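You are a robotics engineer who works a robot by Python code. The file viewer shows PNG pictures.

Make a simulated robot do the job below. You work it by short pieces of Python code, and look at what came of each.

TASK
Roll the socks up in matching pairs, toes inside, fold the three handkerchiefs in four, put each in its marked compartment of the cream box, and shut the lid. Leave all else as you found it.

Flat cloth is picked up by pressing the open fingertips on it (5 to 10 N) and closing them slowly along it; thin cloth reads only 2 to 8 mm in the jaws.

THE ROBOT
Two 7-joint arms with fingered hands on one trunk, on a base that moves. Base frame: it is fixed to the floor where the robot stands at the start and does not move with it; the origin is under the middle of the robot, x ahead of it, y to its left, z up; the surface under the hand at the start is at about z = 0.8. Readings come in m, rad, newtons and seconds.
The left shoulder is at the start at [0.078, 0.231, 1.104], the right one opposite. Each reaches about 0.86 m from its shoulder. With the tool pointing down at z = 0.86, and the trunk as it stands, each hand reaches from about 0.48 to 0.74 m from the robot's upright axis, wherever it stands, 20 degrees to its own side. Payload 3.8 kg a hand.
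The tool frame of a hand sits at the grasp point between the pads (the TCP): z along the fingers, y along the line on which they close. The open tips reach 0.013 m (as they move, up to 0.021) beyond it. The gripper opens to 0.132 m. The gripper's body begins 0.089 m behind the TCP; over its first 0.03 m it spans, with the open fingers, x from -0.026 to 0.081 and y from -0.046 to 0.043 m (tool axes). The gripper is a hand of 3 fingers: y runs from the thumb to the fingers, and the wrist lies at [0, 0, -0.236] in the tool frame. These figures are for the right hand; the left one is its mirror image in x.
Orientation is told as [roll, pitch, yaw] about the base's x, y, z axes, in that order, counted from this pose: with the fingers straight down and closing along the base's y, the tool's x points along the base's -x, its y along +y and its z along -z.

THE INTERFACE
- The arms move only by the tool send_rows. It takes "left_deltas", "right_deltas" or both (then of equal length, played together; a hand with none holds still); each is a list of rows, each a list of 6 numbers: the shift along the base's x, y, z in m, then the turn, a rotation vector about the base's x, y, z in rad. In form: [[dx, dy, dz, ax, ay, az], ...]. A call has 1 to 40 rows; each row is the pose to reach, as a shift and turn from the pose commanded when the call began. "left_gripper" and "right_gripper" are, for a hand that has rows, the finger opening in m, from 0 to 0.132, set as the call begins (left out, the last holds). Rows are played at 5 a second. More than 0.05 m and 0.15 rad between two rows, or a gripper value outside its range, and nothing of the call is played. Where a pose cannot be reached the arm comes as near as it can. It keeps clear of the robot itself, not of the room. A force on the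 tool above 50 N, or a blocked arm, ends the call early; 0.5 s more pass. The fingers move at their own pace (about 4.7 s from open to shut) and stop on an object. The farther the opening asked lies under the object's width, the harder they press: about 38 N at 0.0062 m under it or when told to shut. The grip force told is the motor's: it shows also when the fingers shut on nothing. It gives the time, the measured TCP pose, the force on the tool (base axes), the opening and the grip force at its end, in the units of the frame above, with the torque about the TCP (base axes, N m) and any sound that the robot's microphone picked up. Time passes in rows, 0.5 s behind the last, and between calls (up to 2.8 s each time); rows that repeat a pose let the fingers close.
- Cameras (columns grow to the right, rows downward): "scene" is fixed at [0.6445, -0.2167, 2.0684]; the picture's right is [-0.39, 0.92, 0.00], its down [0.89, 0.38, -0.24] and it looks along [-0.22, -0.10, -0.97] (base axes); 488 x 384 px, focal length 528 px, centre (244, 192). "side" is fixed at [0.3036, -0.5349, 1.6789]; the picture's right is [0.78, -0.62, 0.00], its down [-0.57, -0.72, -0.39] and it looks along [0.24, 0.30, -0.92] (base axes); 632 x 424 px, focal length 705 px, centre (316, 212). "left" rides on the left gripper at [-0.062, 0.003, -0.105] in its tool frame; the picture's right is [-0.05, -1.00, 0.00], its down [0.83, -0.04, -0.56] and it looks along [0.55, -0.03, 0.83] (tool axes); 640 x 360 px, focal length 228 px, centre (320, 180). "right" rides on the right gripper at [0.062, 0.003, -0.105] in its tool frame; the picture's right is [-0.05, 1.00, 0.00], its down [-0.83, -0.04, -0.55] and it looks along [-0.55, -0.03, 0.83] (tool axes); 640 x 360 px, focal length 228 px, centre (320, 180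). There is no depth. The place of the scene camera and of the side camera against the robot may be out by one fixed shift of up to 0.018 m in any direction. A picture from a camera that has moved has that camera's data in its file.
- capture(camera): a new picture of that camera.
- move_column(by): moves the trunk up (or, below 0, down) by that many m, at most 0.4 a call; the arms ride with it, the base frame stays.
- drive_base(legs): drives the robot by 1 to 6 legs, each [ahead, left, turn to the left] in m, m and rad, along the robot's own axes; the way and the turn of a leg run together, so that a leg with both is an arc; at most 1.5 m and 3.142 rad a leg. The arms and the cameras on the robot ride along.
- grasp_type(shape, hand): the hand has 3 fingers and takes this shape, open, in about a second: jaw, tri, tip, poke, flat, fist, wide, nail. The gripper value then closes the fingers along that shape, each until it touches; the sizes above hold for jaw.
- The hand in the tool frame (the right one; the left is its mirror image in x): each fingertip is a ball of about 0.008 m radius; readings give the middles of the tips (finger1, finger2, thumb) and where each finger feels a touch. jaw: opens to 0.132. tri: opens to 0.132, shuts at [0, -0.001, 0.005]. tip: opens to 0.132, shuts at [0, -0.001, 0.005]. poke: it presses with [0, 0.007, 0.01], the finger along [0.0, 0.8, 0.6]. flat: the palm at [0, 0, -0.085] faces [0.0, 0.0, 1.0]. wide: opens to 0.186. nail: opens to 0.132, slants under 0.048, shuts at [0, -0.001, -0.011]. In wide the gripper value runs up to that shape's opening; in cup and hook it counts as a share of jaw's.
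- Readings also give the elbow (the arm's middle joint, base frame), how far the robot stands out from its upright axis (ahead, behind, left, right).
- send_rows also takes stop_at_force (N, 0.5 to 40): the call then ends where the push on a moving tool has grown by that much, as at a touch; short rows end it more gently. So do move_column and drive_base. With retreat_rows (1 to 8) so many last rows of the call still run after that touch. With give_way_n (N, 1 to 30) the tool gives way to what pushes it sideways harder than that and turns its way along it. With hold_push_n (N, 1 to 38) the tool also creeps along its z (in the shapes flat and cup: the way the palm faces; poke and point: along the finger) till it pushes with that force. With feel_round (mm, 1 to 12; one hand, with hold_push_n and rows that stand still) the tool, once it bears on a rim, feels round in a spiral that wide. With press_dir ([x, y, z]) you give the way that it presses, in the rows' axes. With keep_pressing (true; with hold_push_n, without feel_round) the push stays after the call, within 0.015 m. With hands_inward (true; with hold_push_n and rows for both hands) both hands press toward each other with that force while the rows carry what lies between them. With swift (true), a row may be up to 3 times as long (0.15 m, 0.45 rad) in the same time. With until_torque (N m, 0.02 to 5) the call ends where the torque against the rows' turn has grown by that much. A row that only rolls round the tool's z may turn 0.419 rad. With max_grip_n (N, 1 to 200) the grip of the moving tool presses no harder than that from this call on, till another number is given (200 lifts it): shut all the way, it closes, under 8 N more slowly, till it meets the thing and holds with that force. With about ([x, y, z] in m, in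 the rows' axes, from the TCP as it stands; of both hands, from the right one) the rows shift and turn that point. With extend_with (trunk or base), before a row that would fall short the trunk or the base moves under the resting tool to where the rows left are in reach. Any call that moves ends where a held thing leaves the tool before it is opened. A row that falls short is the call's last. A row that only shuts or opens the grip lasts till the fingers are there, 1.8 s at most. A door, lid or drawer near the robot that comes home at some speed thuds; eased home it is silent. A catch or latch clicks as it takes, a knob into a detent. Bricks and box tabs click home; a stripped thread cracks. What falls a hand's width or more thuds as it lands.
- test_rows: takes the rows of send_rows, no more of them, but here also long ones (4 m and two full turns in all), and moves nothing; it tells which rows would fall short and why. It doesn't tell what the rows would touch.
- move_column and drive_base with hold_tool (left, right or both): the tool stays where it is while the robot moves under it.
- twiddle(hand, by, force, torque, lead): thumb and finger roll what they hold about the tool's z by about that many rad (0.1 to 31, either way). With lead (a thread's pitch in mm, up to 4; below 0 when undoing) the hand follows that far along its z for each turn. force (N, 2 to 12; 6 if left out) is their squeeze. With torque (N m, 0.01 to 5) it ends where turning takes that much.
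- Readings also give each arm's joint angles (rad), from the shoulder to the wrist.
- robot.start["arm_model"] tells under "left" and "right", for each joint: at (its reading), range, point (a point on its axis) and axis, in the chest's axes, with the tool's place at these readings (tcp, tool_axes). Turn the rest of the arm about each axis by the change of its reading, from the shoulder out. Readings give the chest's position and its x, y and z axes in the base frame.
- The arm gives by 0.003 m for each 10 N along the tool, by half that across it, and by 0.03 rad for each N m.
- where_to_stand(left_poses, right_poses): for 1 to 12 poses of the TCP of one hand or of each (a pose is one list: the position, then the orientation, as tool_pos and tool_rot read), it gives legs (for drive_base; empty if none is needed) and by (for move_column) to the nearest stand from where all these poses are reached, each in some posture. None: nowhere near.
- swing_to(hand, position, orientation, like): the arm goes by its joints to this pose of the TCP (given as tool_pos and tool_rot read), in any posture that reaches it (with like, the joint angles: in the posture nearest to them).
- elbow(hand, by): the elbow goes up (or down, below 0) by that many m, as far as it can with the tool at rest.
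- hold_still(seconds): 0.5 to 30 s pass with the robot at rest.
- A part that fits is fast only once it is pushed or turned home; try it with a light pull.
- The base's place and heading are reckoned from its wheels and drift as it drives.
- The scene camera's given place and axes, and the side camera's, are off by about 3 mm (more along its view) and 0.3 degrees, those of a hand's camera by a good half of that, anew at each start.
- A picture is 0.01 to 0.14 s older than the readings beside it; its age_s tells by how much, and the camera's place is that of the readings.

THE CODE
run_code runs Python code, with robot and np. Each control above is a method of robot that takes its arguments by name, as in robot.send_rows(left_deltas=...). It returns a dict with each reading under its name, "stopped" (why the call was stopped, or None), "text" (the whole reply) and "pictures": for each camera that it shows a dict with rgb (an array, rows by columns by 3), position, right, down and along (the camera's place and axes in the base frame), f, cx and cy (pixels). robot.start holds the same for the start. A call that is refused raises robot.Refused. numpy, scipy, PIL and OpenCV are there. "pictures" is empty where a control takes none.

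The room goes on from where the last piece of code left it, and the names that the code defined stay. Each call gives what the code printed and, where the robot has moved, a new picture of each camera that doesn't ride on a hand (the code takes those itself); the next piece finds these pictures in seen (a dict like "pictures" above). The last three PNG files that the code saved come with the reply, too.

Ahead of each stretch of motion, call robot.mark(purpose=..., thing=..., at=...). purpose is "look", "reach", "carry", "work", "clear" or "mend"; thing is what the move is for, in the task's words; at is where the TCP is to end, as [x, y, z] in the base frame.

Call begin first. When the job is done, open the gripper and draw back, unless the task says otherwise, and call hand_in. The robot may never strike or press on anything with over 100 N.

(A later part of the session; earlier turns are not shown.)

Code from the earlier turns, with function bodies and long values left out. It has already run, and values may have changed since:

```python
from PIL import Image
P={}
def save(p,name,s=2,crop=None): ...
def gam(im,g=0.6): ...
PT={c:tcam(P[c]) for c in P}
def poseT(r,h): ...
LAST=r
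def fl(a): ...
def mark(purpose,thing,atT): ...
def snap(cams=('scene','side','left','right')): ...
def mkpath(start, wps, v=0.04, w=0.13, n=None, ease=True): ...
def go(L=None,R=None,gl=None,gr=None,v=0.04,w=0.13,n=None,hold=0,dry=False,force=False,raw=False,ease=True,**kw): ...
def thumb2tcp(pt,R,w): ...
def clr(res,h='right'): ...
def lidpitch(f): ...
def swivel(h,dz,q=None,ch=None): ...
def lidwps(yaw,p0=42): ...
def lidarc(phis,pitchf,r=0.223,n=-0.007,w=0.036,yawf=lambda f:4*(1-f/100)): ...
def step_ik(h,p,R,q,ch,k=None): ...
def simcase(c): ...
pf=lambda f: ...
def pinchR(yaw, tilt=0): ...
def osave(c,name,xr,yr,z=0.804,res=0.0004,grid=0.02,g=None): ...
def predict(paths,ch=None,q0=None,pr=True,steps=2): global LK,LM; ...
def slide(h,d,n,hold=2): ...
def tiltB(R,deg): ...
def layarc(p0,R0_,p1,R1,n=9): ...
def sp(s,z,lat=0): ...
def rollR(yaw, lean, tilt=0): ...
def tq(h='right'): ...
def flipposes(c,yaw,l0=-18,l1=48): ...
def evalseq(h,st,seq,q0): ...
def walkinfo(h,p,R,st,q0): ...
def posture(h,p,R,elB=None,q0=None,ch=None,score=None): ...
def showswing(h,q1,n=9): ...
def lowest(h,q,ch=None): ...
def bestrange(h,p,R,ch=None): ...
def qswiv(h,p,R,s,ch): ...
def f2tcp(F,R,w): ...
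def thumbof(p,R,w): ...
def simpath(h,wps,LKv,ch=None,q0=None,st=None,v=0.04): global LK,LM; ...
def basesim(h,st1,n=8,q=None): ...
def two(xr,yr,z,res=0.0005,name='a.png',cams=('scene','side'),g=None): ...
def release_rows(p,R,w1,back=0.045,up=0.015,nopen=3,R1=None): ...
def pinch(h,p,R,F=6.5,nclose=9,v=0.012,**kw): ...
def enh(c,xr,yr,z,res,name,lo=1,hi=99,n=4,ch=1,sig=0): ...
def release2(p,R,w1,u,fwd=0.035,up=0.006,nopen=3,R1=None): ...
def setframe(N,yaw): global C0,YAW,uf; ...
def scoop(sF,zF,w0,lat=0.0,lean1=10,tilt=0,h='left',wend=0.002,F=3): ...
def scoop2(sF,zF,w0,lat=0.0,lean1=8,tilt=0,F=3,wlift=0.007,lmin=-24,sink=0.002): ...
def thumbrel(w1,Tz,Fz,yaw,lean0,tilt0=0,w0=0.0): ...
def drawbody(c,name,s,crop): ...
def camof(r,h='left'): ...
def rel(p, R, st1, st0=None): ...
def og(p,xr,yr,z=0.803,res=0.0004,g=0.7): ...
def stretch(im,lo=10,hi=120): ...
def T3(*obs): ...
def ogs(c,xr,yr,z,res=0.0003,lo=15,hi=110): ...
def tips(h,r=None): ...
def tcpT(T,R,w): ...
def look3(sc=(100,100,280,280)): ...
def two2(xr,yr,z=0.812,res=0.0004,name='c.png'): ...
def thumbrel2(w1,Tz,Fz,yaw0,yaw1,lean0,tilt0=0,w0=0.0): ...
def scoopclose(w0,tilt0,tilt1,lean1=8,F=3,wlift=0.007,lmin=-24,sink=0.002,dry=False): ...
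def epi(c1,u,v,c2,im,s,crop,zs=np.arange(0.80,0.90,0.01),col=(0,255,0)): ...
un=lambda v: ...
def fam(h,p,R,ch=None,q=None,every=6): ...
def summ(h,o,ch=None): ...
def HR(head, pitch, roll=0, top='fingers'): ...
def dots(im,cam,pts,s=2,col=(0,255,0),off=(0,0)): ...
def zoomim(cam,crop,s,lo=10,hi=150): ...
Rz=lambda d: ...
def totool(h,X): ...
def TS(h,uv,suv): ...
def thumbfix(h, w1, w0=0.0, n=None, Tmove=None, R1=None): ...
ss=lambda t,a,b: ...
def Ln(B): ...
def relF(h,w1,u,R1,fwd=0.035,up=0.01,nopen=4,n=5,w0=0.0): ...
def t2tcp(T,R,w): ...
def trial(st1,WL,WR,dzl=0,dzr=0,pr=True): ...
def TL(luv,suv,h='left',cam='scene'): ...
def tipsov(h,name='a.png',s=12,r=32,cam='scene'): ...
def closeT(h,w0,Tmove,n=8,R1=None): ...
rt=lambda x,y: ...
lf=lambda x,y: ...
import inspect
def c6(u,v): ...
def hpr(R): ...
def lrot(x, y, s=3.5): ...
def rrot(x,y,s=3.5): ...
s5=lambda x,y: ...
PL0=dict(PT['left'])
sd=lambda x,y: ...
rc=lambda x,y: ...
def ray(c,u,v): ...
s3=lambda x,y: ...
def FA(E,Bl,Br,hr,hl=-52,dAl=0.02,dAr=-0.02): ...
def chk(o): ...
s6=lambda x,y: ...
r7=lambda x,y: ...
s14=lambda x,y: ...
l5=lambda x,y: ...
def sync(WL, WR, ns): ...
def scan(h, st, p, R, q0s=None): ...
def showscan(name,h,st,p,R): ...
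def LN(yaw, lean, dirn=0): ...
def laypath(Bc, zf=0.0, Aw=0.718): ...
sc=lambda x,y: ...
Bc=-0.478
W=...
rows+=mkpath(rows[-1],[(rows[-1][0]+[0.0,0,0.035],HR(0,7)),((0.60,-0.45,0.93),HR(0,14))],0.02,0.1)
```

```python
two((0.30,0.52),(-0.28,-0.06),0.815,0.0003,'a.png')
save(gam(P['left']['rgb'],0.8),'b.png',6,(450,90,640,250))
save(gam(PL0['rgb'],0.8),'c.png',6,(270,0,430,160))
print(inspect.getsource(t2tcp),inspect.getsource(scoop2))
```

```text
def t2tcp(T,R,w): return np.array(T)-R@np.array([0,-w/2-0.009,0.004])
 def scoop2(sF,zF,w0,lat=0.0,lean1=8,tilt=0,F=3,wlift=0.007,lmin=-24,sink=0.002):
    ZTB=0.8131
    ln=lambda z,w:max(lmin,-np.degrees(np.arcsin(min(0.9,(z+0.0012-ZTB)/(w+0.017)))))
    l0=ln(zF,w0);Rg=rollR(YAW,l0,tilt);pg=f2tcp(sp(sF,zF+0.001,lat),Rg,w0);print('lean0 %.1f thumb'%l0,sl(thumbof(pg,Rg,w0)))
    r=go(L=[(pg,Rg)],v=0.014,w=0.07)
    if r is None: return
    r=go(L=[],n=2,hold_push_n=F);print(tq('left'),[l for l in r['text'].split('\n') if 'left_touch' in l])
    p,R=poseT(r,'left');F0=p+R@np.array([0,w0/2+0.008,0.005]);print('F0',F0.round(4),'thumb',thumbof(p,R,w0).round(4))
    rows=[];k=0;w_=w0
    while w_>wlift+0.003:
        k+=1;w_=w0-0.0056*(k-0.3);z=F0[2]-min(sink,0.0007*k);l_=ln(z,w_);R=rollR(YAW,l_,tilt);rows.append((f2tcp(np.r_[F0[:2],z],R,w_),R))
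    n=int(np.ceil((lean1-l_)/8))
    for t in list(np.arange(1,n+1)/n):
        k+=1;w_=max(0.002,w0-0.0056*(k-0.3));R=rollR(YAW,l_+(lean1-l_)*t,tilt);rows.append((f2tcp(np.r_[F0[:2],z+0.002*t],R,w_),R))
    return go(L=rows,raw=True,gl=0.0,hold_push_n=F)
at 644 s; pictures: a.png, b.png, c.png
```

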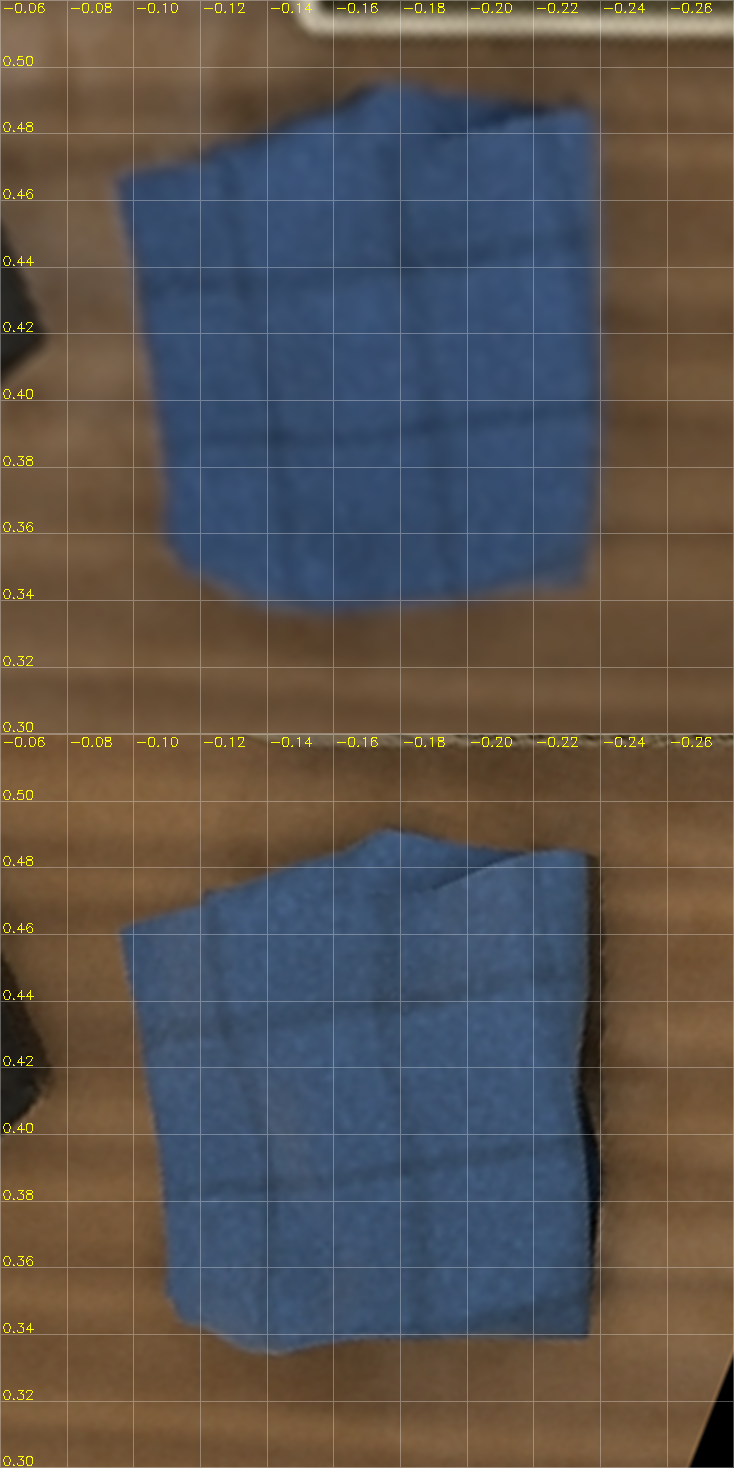

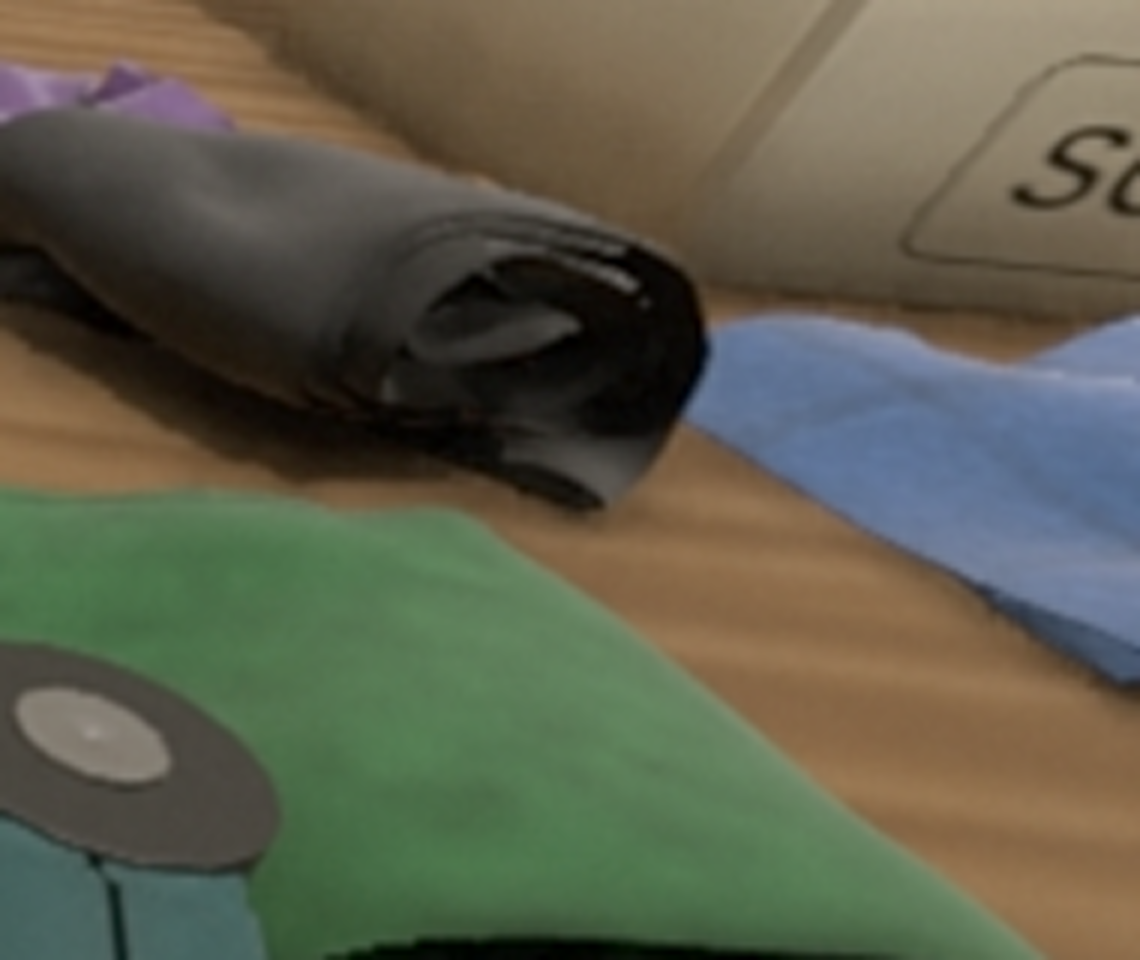

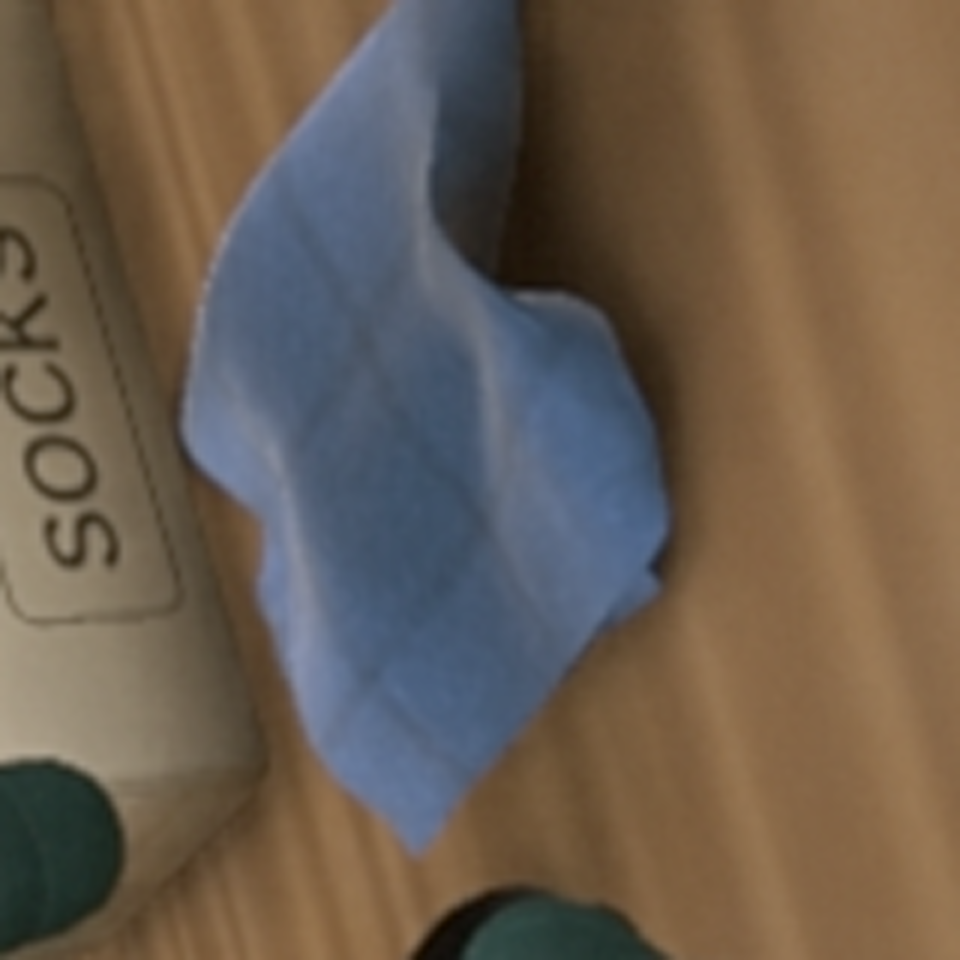

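```python
for pit,hd in ((50,0),(42,0),(45,15),(35,0),(50,20)):
    Rg=HR(hd,pit);u=np.array([np.cos(np.radians(hd)),np.sin(np.radians(hd)),0]);T=np.array([0.351,-0.176,0.817])
    W=[((0.50,-0.33,0.965),HR(hd*.4,28)),(t2tcp(T-0.03*u+[0,0,0.06],Rg,0.03),HR(hd,pit-3)),(t2tcp(T-0.036*u+[0,0,0.004],Rg,0.03),Rg),(t2tcp(T,Rg,0.03),Rg)]
    print(pit,hd);res=go(R=W,dry=True);print('   ',summ('right',res['right']))
```

```text
50 0
 pred right 14 rows; err 0.000 wallL 0.449 wallR 0.043 back 0.293 table 0.060 box 0.108 atlim [np.int64(4), np.int64(6)] el [ 0.29  -0.448  1.052] q [ 1.16  0.68 -1.64  2.29  0.11 -1.81  1.99]
   alt right elbow B range -0.496 -0.434 end [ 0.299 -0.44   1.068] ok True
 test: ["right hand would fall short: row 11 (row 11: the arm would meet the robot's body; short by 0.006 m and 0.017 rad; another posture of the arm reaches the last pose; with extend_with the robot looks for a place from which the rows are in reach)"]
    err 0.0002 elB -0.492..-0.439 sw 84 q2min 0.51 q4 1.34..2.48 q6 -1.99..-1.81 q7 0.11..2.00 qend [ 1.16  0.68 -1.64  2.29  0.11 -1.81  1.99]
42 0
 pred right 14 rows; err 0.000 wallL 0.449 wallR 0.040 back 0.293 table 0.069 box 0.108 atlim [np.int64(6)] el [ 0.258 -0.471  1.014] q [ 0.97  0.7  -1.34  2.28  0.2  -1.77  1.72]
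   alt right elbow B range -0.495 -0.458 end [ 0.271 -0.468  1.032] ok True
    err 0.0001 elB -0.495..-0.448 sw 72 q2min 0.51 q4 1.33..2.45 q6 -1.99..-1.77 q7 0.11..1.75 qend [ 0.97  0.7  -1.34  2.28  0.2  -1.77  1.72]
45 15
 pred right 14 rows; err 0.000 wallL 0.468 wallR 0.062 back 0.293 table 0.048 box 0.108 atlim [np.int64(4), np.int64(6)] el [-0.056 -0.274  0.867] q [-0.07 -0.23 -0.34  2.3  -0.29 -1.36 -0.07]
   alt right elbow B range -0.508 -0.249 end [-0.044 -0.302  0.859] ok True
    err 0.0002 elB -0.473..-0.246 sw -20 q2min -0.31 q4 1.33..2.49 q6 -1.99..-1.35 q7 -0.14..0.86 qend [-0.07 -0.23 -0.34  2.3  -0.29 -1.36 -0.07]
35 0
 pred right 14 rows; err 0.000 wallL 0.449 wallR 0.038 back 0.293 table 0.075 box 0.108 atlim [np.int64(6)] el [ 0.247 -0.474  1.   ] q [ 0.9   0.69 -1.17  2.25  0.34 -1.77  1.59]
   alt right elbow B range -0.497 -0.459 end [ 0.269 -0.473  1.033] ok True
    err 0.0002 elB -0.497..-0.448 sw 67 q2min 0.51 q4 1.33..2.40 q6 -1.99..-1.77 q7 0.11..1.63 qend [ 0.9   0.69 -1.17  2.25  0.34 -1.77  1.59]
50 20
 pred right 14 rows; err 0.010 wallL 0.478 wallR 0.067 back 0.293 table 0.036 box 0.108 atlim [np.int64(2), np.int64(4), np.int64(6)] el [-0.086 -0.246  0.882] q [-0.19 -0.34 -0.27  2.32 -0.15 -1.2  -0.34]
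   alt right elbow B range -0.512 -0.224 end [-0.071 -0.299  0.864] ok False
 test: ['right hand would fall short: row 10, 11, 12 (row 10: joint 4 at its end (1 is at the shoulder); short by 0.006 m and 0.017 rad; another posture of the arm reaches the last pose; with extend_with the robot looks for a place from which the rows are in reach)']
    err 0.0103 elB -0.468..-0.224 sw -29 q2min -0.38 q4 1.33..2.49 q6 -1.99..-1.19 q7 -0.35..0.61 qend [-0.19 -0.34 -0.27  2.32 -0.15 -1.2  -0.34]
at 644 s; pictures: scene, side
```

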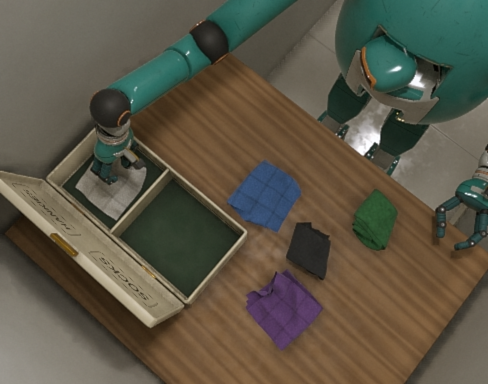

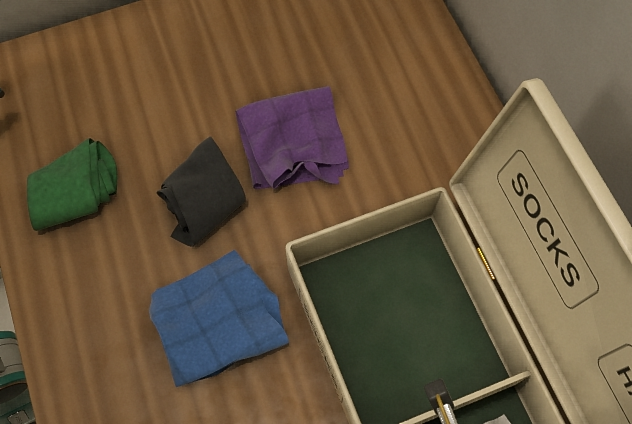

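```python
out=[]
T=np.array([0.351,-0.176,0.817])
for pit,hd in ((45,0),(45,-12),(38,-10),(45,8)):
  Rg=HR(hd,pit);u=np.array([np.cos(np.radians(hd)),np.sin(np.radians(hd)),0])
  for v1 in (((0.59,-0.30,0.965),HR(0,30)),((0.60,-0.28,0.965),HR(0,42)),((0.60,-0.28,0.965),HR(20,30))):
    for v2 in (((0.47,-0.165,0.91),HR(hd,pit-4)),((0.47,-0.165,0.91),HR(hd-10,pit+10)),((0.47,-0.165,0.90),HR(hd+5,pit+12))):
        W=[v1,v2,(t2tcp(T-0.02*u+[0,0,0.04],Rg,0.03),HR(hd,pit+2)),(t2tcp(T-0.034*u+[0,0,0.004],Rg,0.03),Rg)]
        rr=[]
        for lk in (0.,1.):
            ok,o=simpath('right',W,lk,v=0.03);Q=np.array([x[0] for x in o]);rr.append((round(min(x[2][3][1] for x in o),3),round(lowest('right',o[-1][0])),round(Q[:,3].max(),2),round(Q[:,5].min(),2),ok))
        out.append((pit,hd,v1[0],hpr(v1[1]),hpr(v2[1]),rr))
for o in out: print(o[0],o[1],o[3],o[4],[tuple(map(float,x)) for x in o[5]])
```

```text
45 0 (0, 30, 0) (0, 41, 0) [(-0.451, 14.0, 2.38, -1.9, 1.0), (-0.455, 25.0, 2.39, -1.91, 1.0)]
45 0 (0, 30, 0) (-10, 55, 0) [(-0.451, 14.0, 2.38, -1.9, 1.0), (-0.455, 17.0, 2.38, -1.88, 1.0)]
45 0 (0, 30, 0) (5, 57, 0) [(-0.451, 7.0, 2.38, -1.9, 1.0), (-0.455, 16.0, 2.39, -1.88, 1.0)]
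45 0 (0, 42, 0) (0, 41, 0) [(-0.452, 12.0, 2.38, -1.87, 1.0), (-0.456, 13.0, 2.38, -1.87, 1.0)]
45 0 (0, 42, 0) (-10, 55, 0) [(-0.452, 11.0, 2.38, -1.87, 1.0), (-0.456, 13.0, 2.38, -1.87, 1.0)]
45 0 (0, 42, 0) (5, 57, 0) [(-0.452, 5.0, 2.38, -1.87, 1.0), (-0.456, 11.0, 2.38, -1.87, 1.0)]
45 0 (20, 30, 0) (0, 41, 0) [(-0.452, 12.0, 2.38, -1.89, 1.0), (-0.456, 16.0, 2.38, -1.87, 1.0)]
45 0 (20, 30, 0) (-10, 55, 0) [(-0.452, 9.0, 2.38, -1.89, 1.0), (-0.456, 13.0, 2.38, -1.87, 1.0)]
45 0 (20, 30, 0) (5, 57, 0) [(-0.452, 1.0, 2.38, -1.89, 1.0), (-0.456, 10.0, 2.38, -1.87, 1.0)]
45 -12 (0, 30, 0) (-12, 41, 0) [(-0.451, 14.0, 2.29, -1.97, 1.0), (-0.455, 3.0, 2.29, -1.99, 1.0)]
45 -12 (0, 30, 0) (-22, 55, 0) [(-0.451, 13.0, 2.28, -1.95, 1.0), (-0.455, 0.0, 2.28, -1.93, 1.0)]
45 -12 (0, 30, 0) (-7, 57, 0) [(-0.451, 7.0, 2.29, -1.9, 1.0), (-0.455, 5.0, 2.29, -1.93, 1.0)]
45 -12 (0, 42, 0) (-12, 41, 0) [(-0.452, 12.0, 2.29, -1.95, 1.0), (-0.456, -1.0, 2.28, -1.94, 1.0)]
45 -12 (0, 42, 0) (-22, 55, 0) [(-0.452, 9.0, 2.28, -1.91, 1.0), (-0.456, -2.0, 2.27, -1.87, 1.0)]
45 -12 (0, 42, 0) (-7, 57, 0) [(-0.452, 4.0, 2.28, -1.87, 1.0), (-0.456, 1.0, 2.29, -1.87, 1.0)]
45 -12 (20, 30, 0) (-12, 41, 0) [(-0.452, 12.0, 2.29, -1.95, 1.0), (-0.456, 3.0, 2.29, -1.98, 1.0)]
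45 -12 (20, 30, 0) (-22, 55, 0) [(-0.452, 9.0, 2.28, -1.91, 1.0), (-0.456, -2.0, 2.28, -1.88, 1.0)]
45 -12 (20, 30, 0) (-7, 57, 0) [(-0.452, 2.0, 2.28, -1.89, 1.0), (-0.456, 1.0, 2.29, -1.88, 1.0)]
38 -10 (0, 30, 0) (-10, 34, 0) [(-0.451, 5.0, 2.29, -1.99, 1.0), (-0.455, 81.0, 2.32, -1.99, 1.0)]
38 -10 (0, 30, 0) (-20, 48, 0) [(-0.451, 10.0, 2.29, -1.99, 1.0), (-0.455, -3.0, 2.29, -1.99, 1.0)]
38 -10 (0, 30, 0) (-5, 50, 0) [(-0.451, 9.0, 2.29, -1.97, 1.0), (-0.455, 2.0, 2.29, -1.99, 1.0)]
38 -10 (0, 42, 0) (-10, 34, 0) [(-0.452, 5.0, 2.29, -1.99, 1.0), (-0.456, -8.0, 2.28, -1.99, 1.0)]
38 -10 (0, 42, 0) (-20, 48, 0) [(-0.452, 9.0, 2.29, -1.99, 1.0), (-0.456, -8.0, 2.28, -1.92, 1.0)]
38 -10 (0, 42, 0) (-5, 50, 0) [(-0.452, 6.0, 2.29, -1.95, 1.0), (-0.456, -2.0, 2.29, -1.95, 1.0)]
38 -10 (20, 30, 0) (-10, 34, 0) [(-0.452, 5.0, 2.29, -1.99, 1.0), (-0.456, 81.0, 2.32, -1.99, 1.0)]
38 -10 (20, 30, 0) (-20, 48, 0) [(-0.452, 9.0, 2.29, -1.99, 1.0), (-0.456, -6.0, 2.29, -1.96, 1.0)]
38 -10 (20, 30, 0) (-5, 50, 0) [(-0.452, 5.0, 2.29, -1.94, 1.0), (-0.456, -1.0, 2.29, -1.96, 1.0)]
45 8 (0, 30, 0) (8, 41, 0) [(-0.451, 15.0, 2.43, -1.9, 1.0), (-0.459, 29.0, 2.44, -1.88, 1.0)]
45 8 (0, 30, 0) (-2, 55, 0) [(-0.451, 15.0, 2.43, -1.9, 1.0), (-0.455, 27.0, 2.43, -1.88, 1.0)]
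45 8 (0, 30, 0) (13, 57, 0) [(-0.451, 8.0, 2.43, -1.9, 1.0), (-0.455, 19.0, 2.43, -1.88, 1.0)]
45 8 (0, 42, 0) (8, 41, 0) [(-0.452, 13.0, 2.43, -1.87, 1.0), (-0.456, 19.0, 2.43, -1.87, 1.0)]
45 8 (0, 42, 0) (-2, 55, 0) [(-0.452, 13.0, 2.42, -1.87, 1.0), (-0.456, 19.0, 2.43, -1.87, 1.0)]
45 8 (0, 42, 0) (13, 57, 0) [(-0.452, 7.0, 2.42, -1.87, 1.0), (-0.456, 13.0, 2.43, -1.87, 1.0)]
45 8 (20, 30, 0) (8, 41, 0) [(-0.452, 12.0, 2.43, -1.89, 1.0), (-0.456, 21.0, 2.43, -1.87, 1.0)]
45 8 (20, 30, 0) (-2, 55, 0) [(-0.452, 10.0, 2.42, -1.89, 1.0), (-0.456, 20.0, 2.43, -1.87, 1.0)]
45 8 (20, 30, 0) (13, 57, 0) [(-0.452, 1.0, 2.42, -1.89, 1.0), (-0.456, 11.0, 2.43, -1.87, 1.0)]
at 644 s; pictures: scene, side
```

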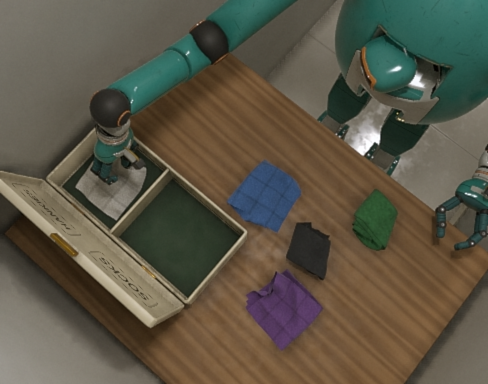

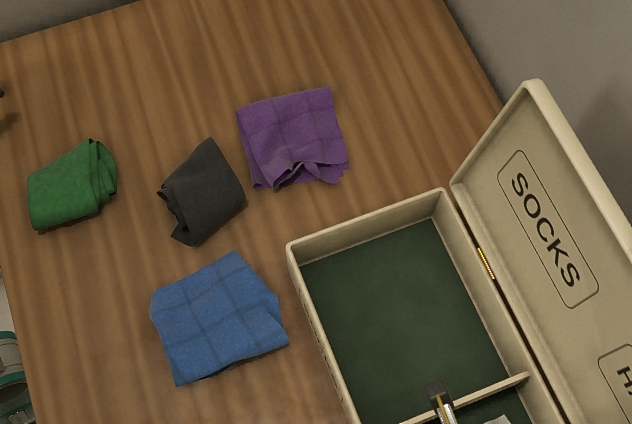

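```python
Rg=HR(0,45);T=np.array([0.351,-0.176,0.817]);u=np.array([1.,0,0])
W=[((0.59,-0.29,0.968),HR(0,40)),((0.47,-0.17,0.925),HR(0,46)),(t2tcp(T-0.022*u+[0,0,0.045],Rg,0.03),HR(0,47)),(t2tcp(T-0.037*u+[0,0,0.005],Rg,0.03),Rg)]
mark('reach','blue handkerchief',t2tcp(T,Rg,0.0))
r=go(R=W,v=0.035,gr=0.03)
if r:
    snap();save(stretch(P['right']['rgb'],5,170),'b.png',2);tipsov('right','c.png',r=40,s=10);Image.fromarray(ogs('scene',(0.49,0.78),(-0.61,-0.31),0.82,0.0003,10,200)).save('a.png')
```

```text
pred right 17 rows; err 0.000 wallL 0.443 wallR 0.084 back 0.284 table 0.020 box 0.106 atlim [] el [ 0.033 -0.4    0.858] q [ 0.18  0.23 -0.78  2.35 -0.46 -1.71  0.8 ]
   alt right elbow B range -0.456 -0.372 end [ 0.032 -0.4    0.858] ok True
t 647.8 stand [-0.034 -0.113  5.727] stopped: None
  L p [0.2356 0.2194 0.8853] z [ 0.99  0.12 -0.05] y [-0.12  0.99  0.01] w 0.0320 gf 0.0 F [ 0.7 -0.4  0.9] el [-0.29   0.151  0.949] q [-0.7   0.2  -0.04  2.33  0.31  0.03  1.45]
  R p [ 0.3279 -0.1767  0.8419] z [ 0.71  0.   -0.7 ] y [ 0.7  -0.    0.71] w 0.0292 gf 0.1 F [-1.5  0.4 -0.3] el [ 0.029 -0.399  0.858] q [ 0.17  0.22 -0.78  2.35 -0.47 -1.7   0.8 ]
   > right joints allow a turn about the tool's z of: [0.873, -6.283]
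   > stops so far: 2
at 648 s; pictures: scene, side, b.png, c.png, a.png
```

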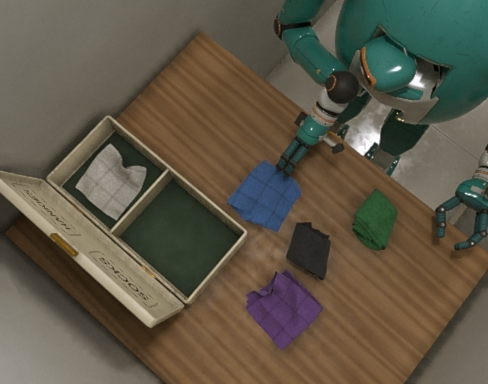

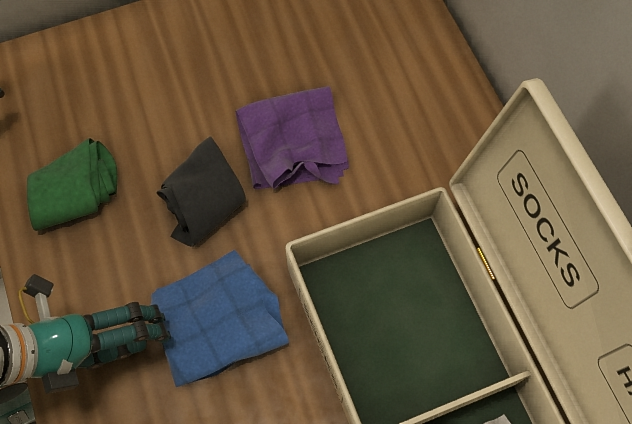

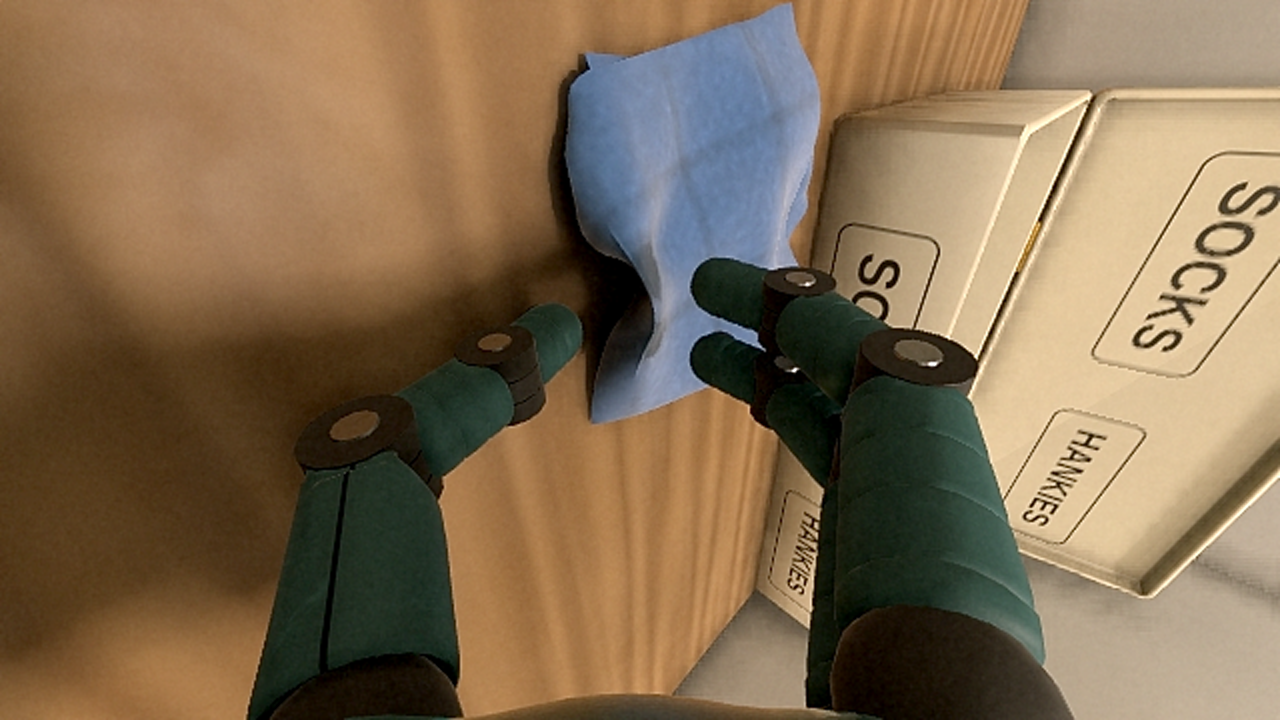

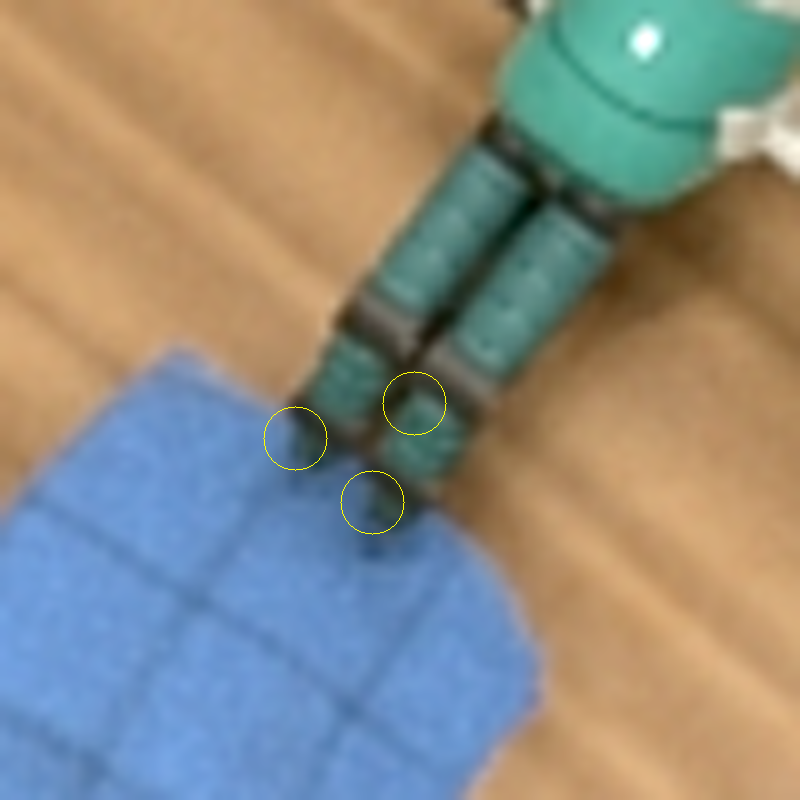

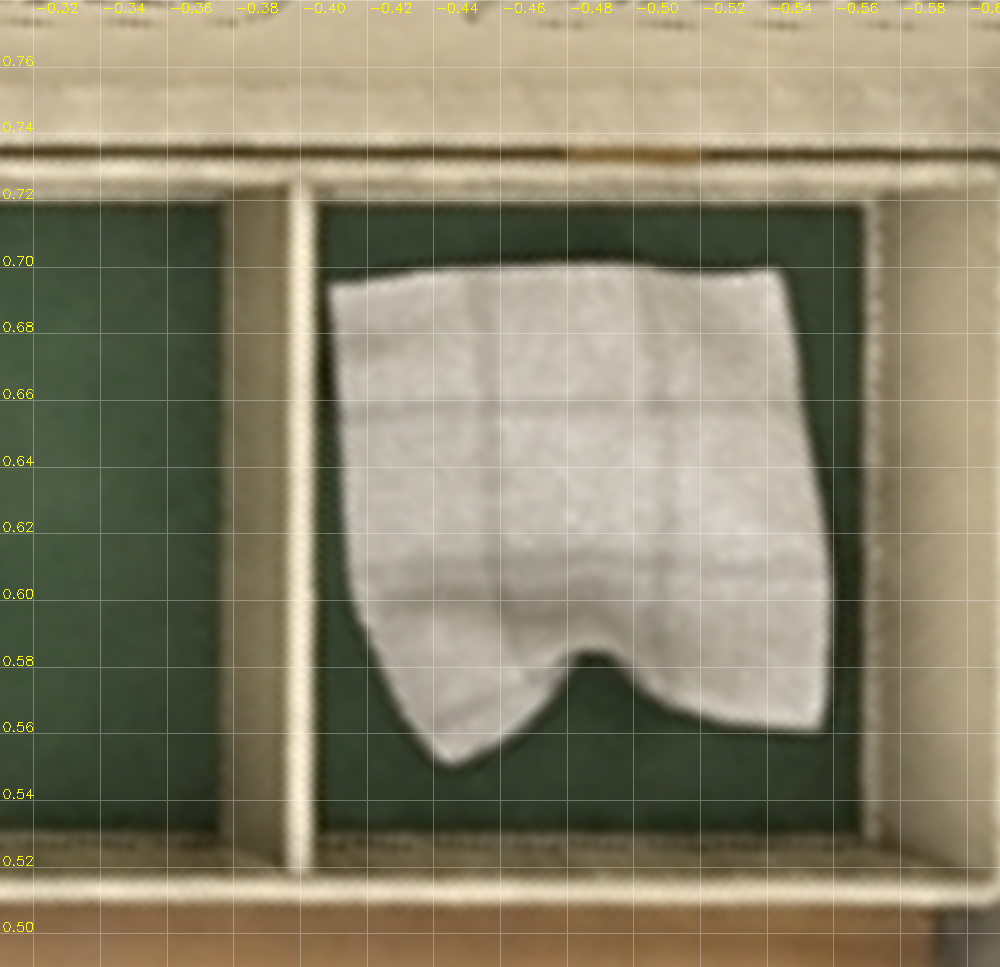

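```python
save(stretch(P['right']['rgb'],5,150),'b.png',7,(250,90,390,230))
for uv in ((655,325),(640,275),(650,355),(612,258),(592,422),(567,150)):
    o,d=ray(PT['right'],uv[0]/2,uv[1]/2);print(uv,[(o+d*(a-o[0])/d[0]).round(4).tolist() for a in (0.332,0.338)])
print(thumbof(*poseT(LAST,'right'),0.0292))
```

```text
(655, 325) [[0.332, -0.1752, 0.8438], [0.338, -0.18, 0.838]]
(640, 275) [[0.332, -0.1622, 0.8391], [0.338, -0.1659, 0.8329]]
(650, 355) [[0.332, -0.1858, 0.8414], [0.338, -0.1914, 0.8353]]
(612, 258) [[0.332, -0.1601, 0.8287], [0.338, -0.1636, 0.8216]]
(592, 422) [[0.332, -0.2304, 0.8083], [0.338, -0.2395, 0.7996]]
(567, 150) [[0.332, -0.1344, 0.8148], [0.338, -0.1359, 0.8066]]
[ 0.31414064 -0.17667834  0.82233407]
at 648 s; pictures: b.png
```

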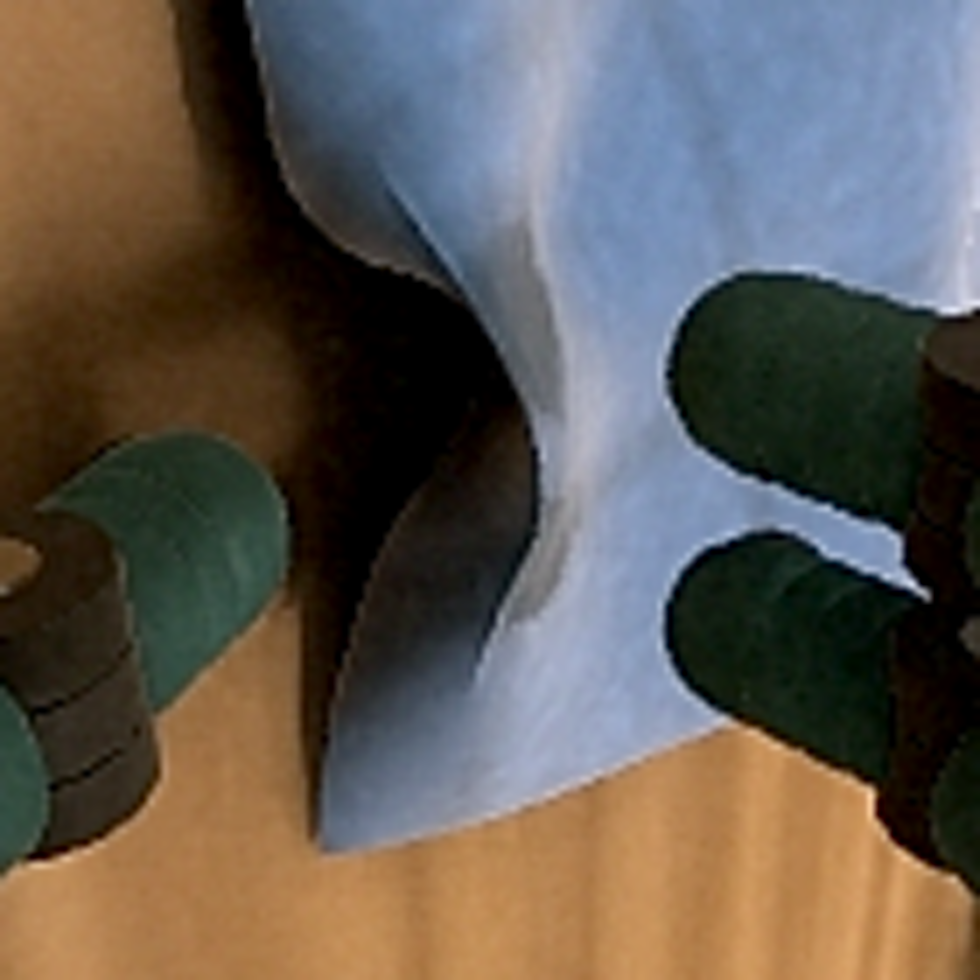

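```python
T=np.array([0.349,-0.176,0.819])
r=go(R=[(t2tcp(T,Rg,0.03),Rg)],v=0.012)
snap(['right']);save(stretch(P['right']['rgb'],5,150),'a.png',5,(220,40,420,240))
rows=closeT('right',0.03,lambda t:np.array([0.0,0,0.002*t]),n=8)
r=go(R=rows,raw=True,gr=0.0,max_grip_n=15);print(tips('right'))
snap();save(stretch(P['right']['rgb'],5,150),'b.png',5,(220,40,420,240));save(P['side'],'c.png',4,(90,230,320,410))
```

```text
pred right 4 rows; err 0.000 wallL 0.449 wallR 0.137 back 0.568 table 0.066 box 0.190 atlim [] el [ 0.053 -0.394  0.86 ] q [ 0.24  0.22 -0.7   2.27 -0.39 -1.67  0.78]
t 649.1 stand [-0.034 -0.113  5.727] stopped: None
  L p [0.2355 0.2193 0.8852] z [ 0.99  0.12 -0.05] y [-0.12  0.99  0.01] w 0.0320 gf 0.0 F [ 0.7 -0.5  0.9] el [-0.29   0.15   0.949] q [-0.7   0.2  -0.04  2.33  0.31  0.03  1.45]
  R p [ 0.3631 -0.1758  0.8385] z [ 0.7  -0.   -0.71] y [0.71 0.   0.7 ] w 0.0292 gf 0.0 F [-1.7  0.4 -0.3] el [ 0.052 -0.392  0.86 ] q [ 0.24  0.21 -0.7   2.27 -0.39 -1.67  0.77]
   > right joints allow a turn about the tool's z of: [0.873, -6.109]
   > stops so far: 2
 pred right 8 rows; err 0.000 wallL 0.448 wallR 0.138 back 0.569 table 0.058 box 0.191 atlim [] el [ 0.041 -0.396  0.859] q [ 0.2   0.22 -0.72  2.27 -0.42 -1.65  0.79]
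t 651.2 stand [-0.034 -0.113  5.727] stopped: None
  L p [0.2355 0.2193 0.8852] z [ 0.99  0.12 -0.05] y [-0.12  0.99  0.01] w 0.0320 gf 0.0 F [ 0.9 -0.5  1. ] el [-0.29   0.15   0.949] q [-0.7   0.2  -0.04  2.33  0.31  0.03  1.45]
  R p [ 0.3529 -0.1753  0.8297] z [ 0.7  -0.   -0.71] y [0.71 0.   0.7 ] w 0.0000 gf 15.6 F [-1.6  0.4 -0.5] el [ 0.041 -0.395  0.858] q [ 0.2   0.22 -0.72  2.27 -0.42 -1.65  0.79]
   > right joints allow a turn about the tool's z of: [0.873, -6.283]
   > stops so far: 2
['right_fingertips: [[0.0114, 0.0051, 0.007], [-0.0115, 0.0053, 0.0057], [0.0002, -0.0077, 0.0045]]']
at 651 s; pictures: scene, side, a.png, b.png, c.png
```

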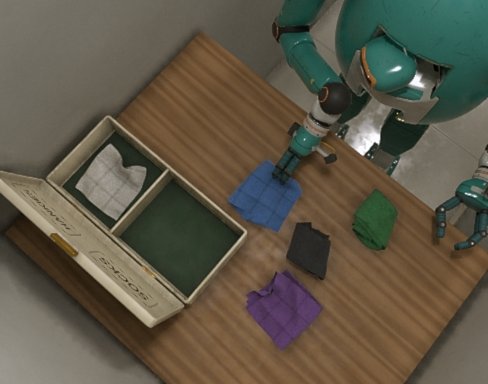

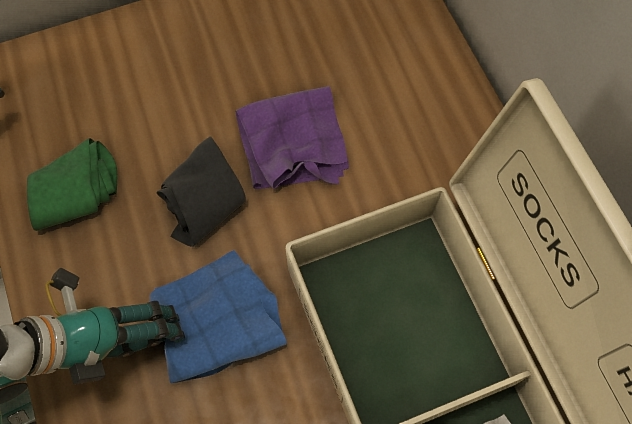

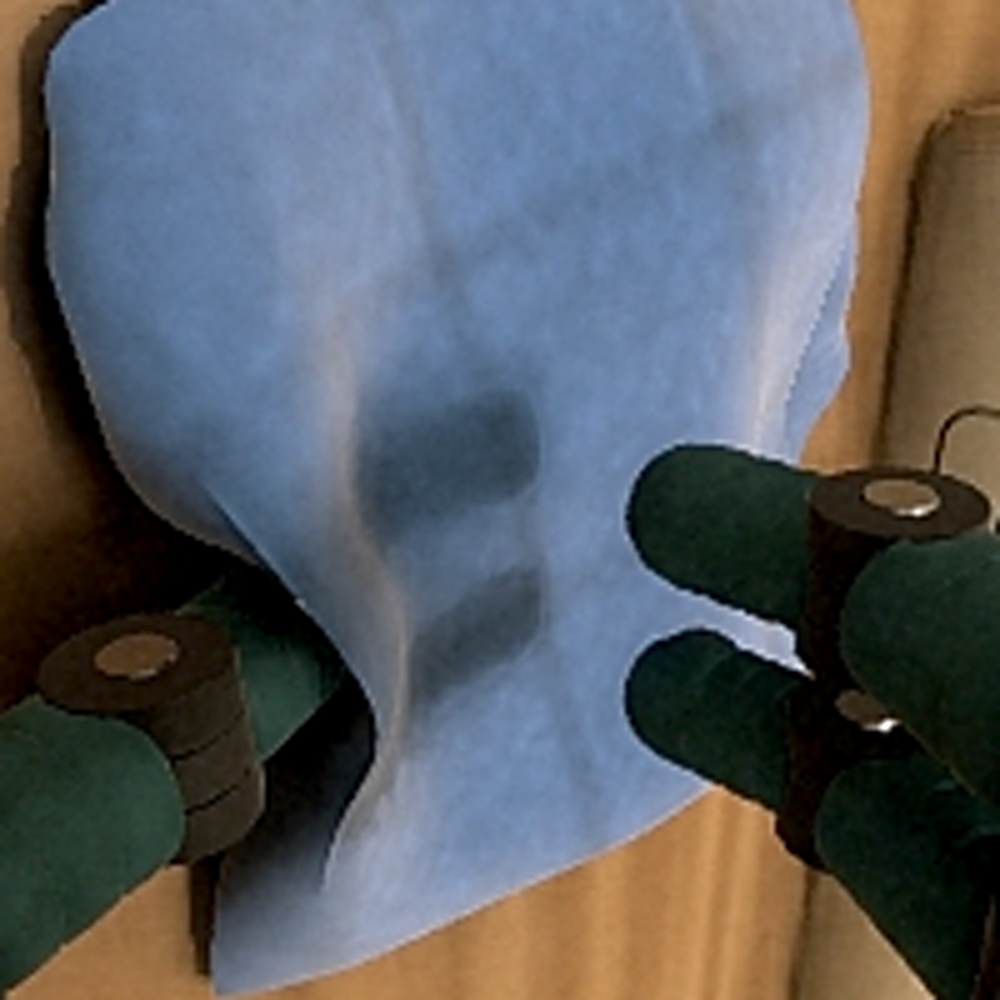

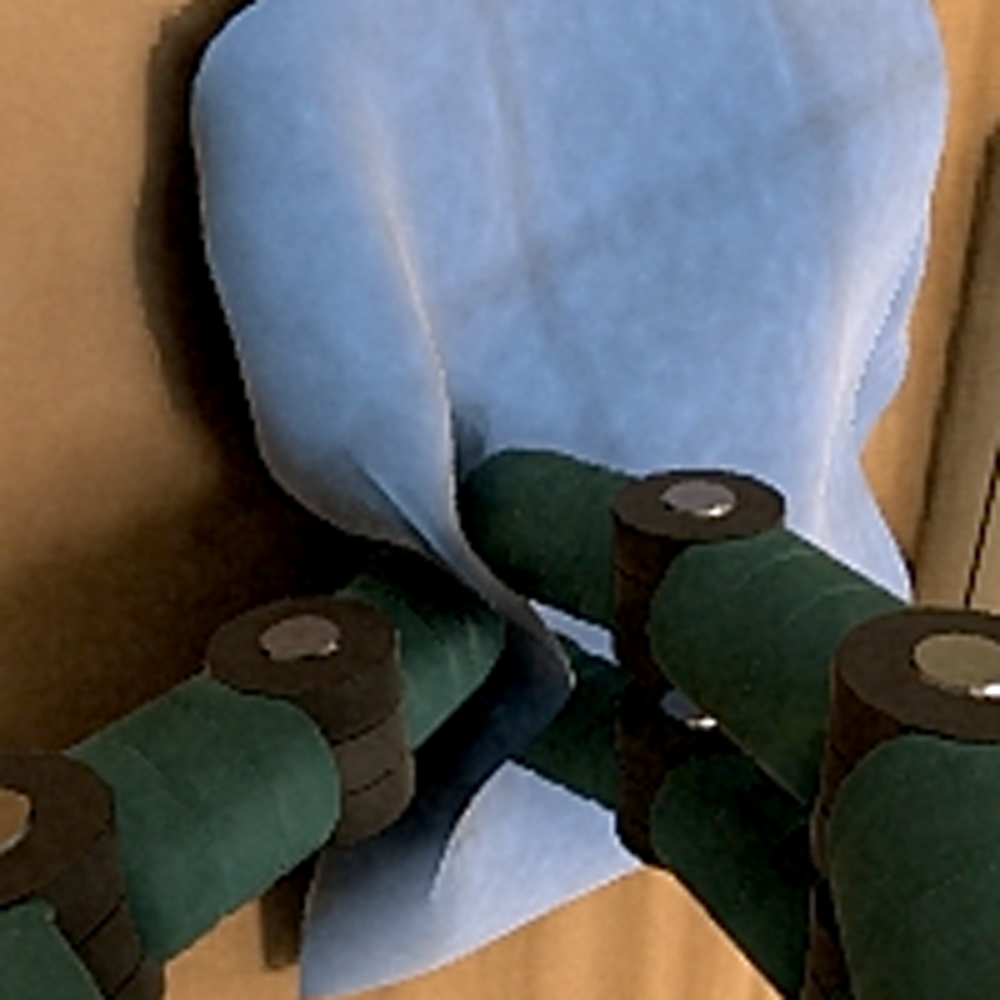

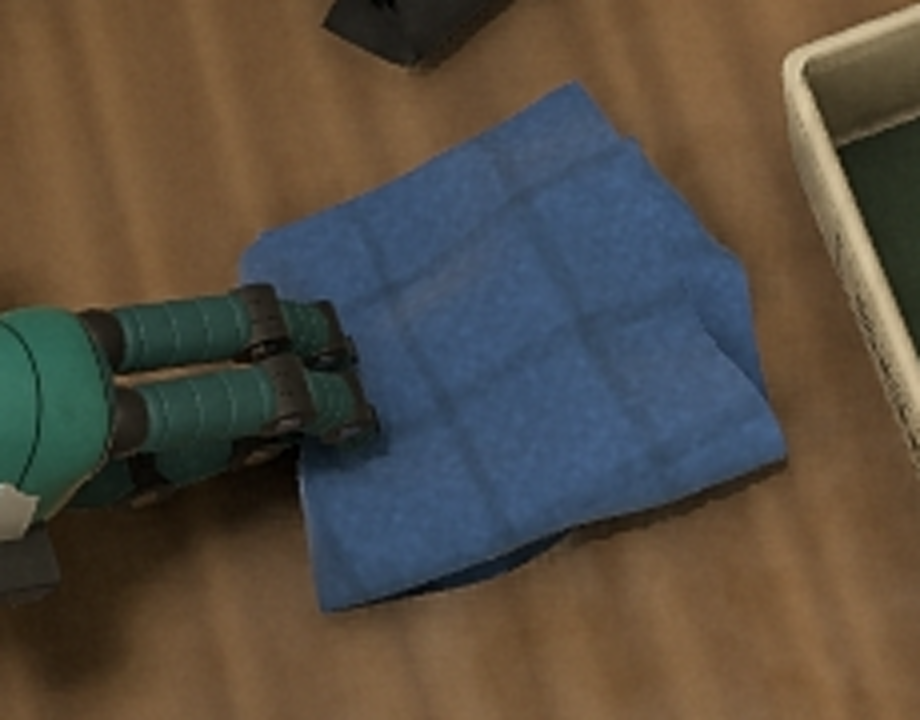

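```python
Bc=-0.476
W=[((0.372,-0.176,0.885),HR(0,48)),((0.415,-0.178,0.96),HR(0,52)),((0.47,-0.195,1.03),HR(0,54)),((0.59,-0.32,1.05),HR(0,44)),((0.628,-0.465,1.025),HR(0,33)),((0.640,Bc,0.985),HR(0,29)),((0.668,Bc,0.955),HR(0,27))]
for lk in (0.,1.):
    ok,o=simpath('right',W,lk,v=0.026);print(ok,summ('right',o),chk(o))
res=go(R=W,v=0.026,dry=True)
```

```text
True err 0.0002 elB -0.458..-0.339 sw 14 q2min 0.13 q4 1.07..2.36 q6 -1.96..-1.61 q7 -0.07..0.77 qend [ 1.05  0.56  0.24  1.07  0.32 -1.61 -0.07] wallR 0.074 row 24/27 sph 3
True err 0.0002 elB -0.393..-0.270 sw -13 q2min -0.10 q4 1.07..2.36 q6 -1.89..-1.63 q7 -0.34..0.77 qend [ 1.15  0.35  0.65  1.07 -0.1  -1.63 -0.32] wallR 0.074 row 24/27 sph 3
 pred right 27 rows; err 0.000 wallL 0.448 wallR 0.074 back 0.235 table 0.020 box 0.065 atlim [] el [ 0.288 -0.446  1.047] q [ 1.05  0.56  0.24  1.07  0.32 -1.61 -0.07]
   alt right elbow B range -0.393 -0.27 end [ 0.302 -0.384  1.046] ok True
at 651 s; pictures: scene, side
```

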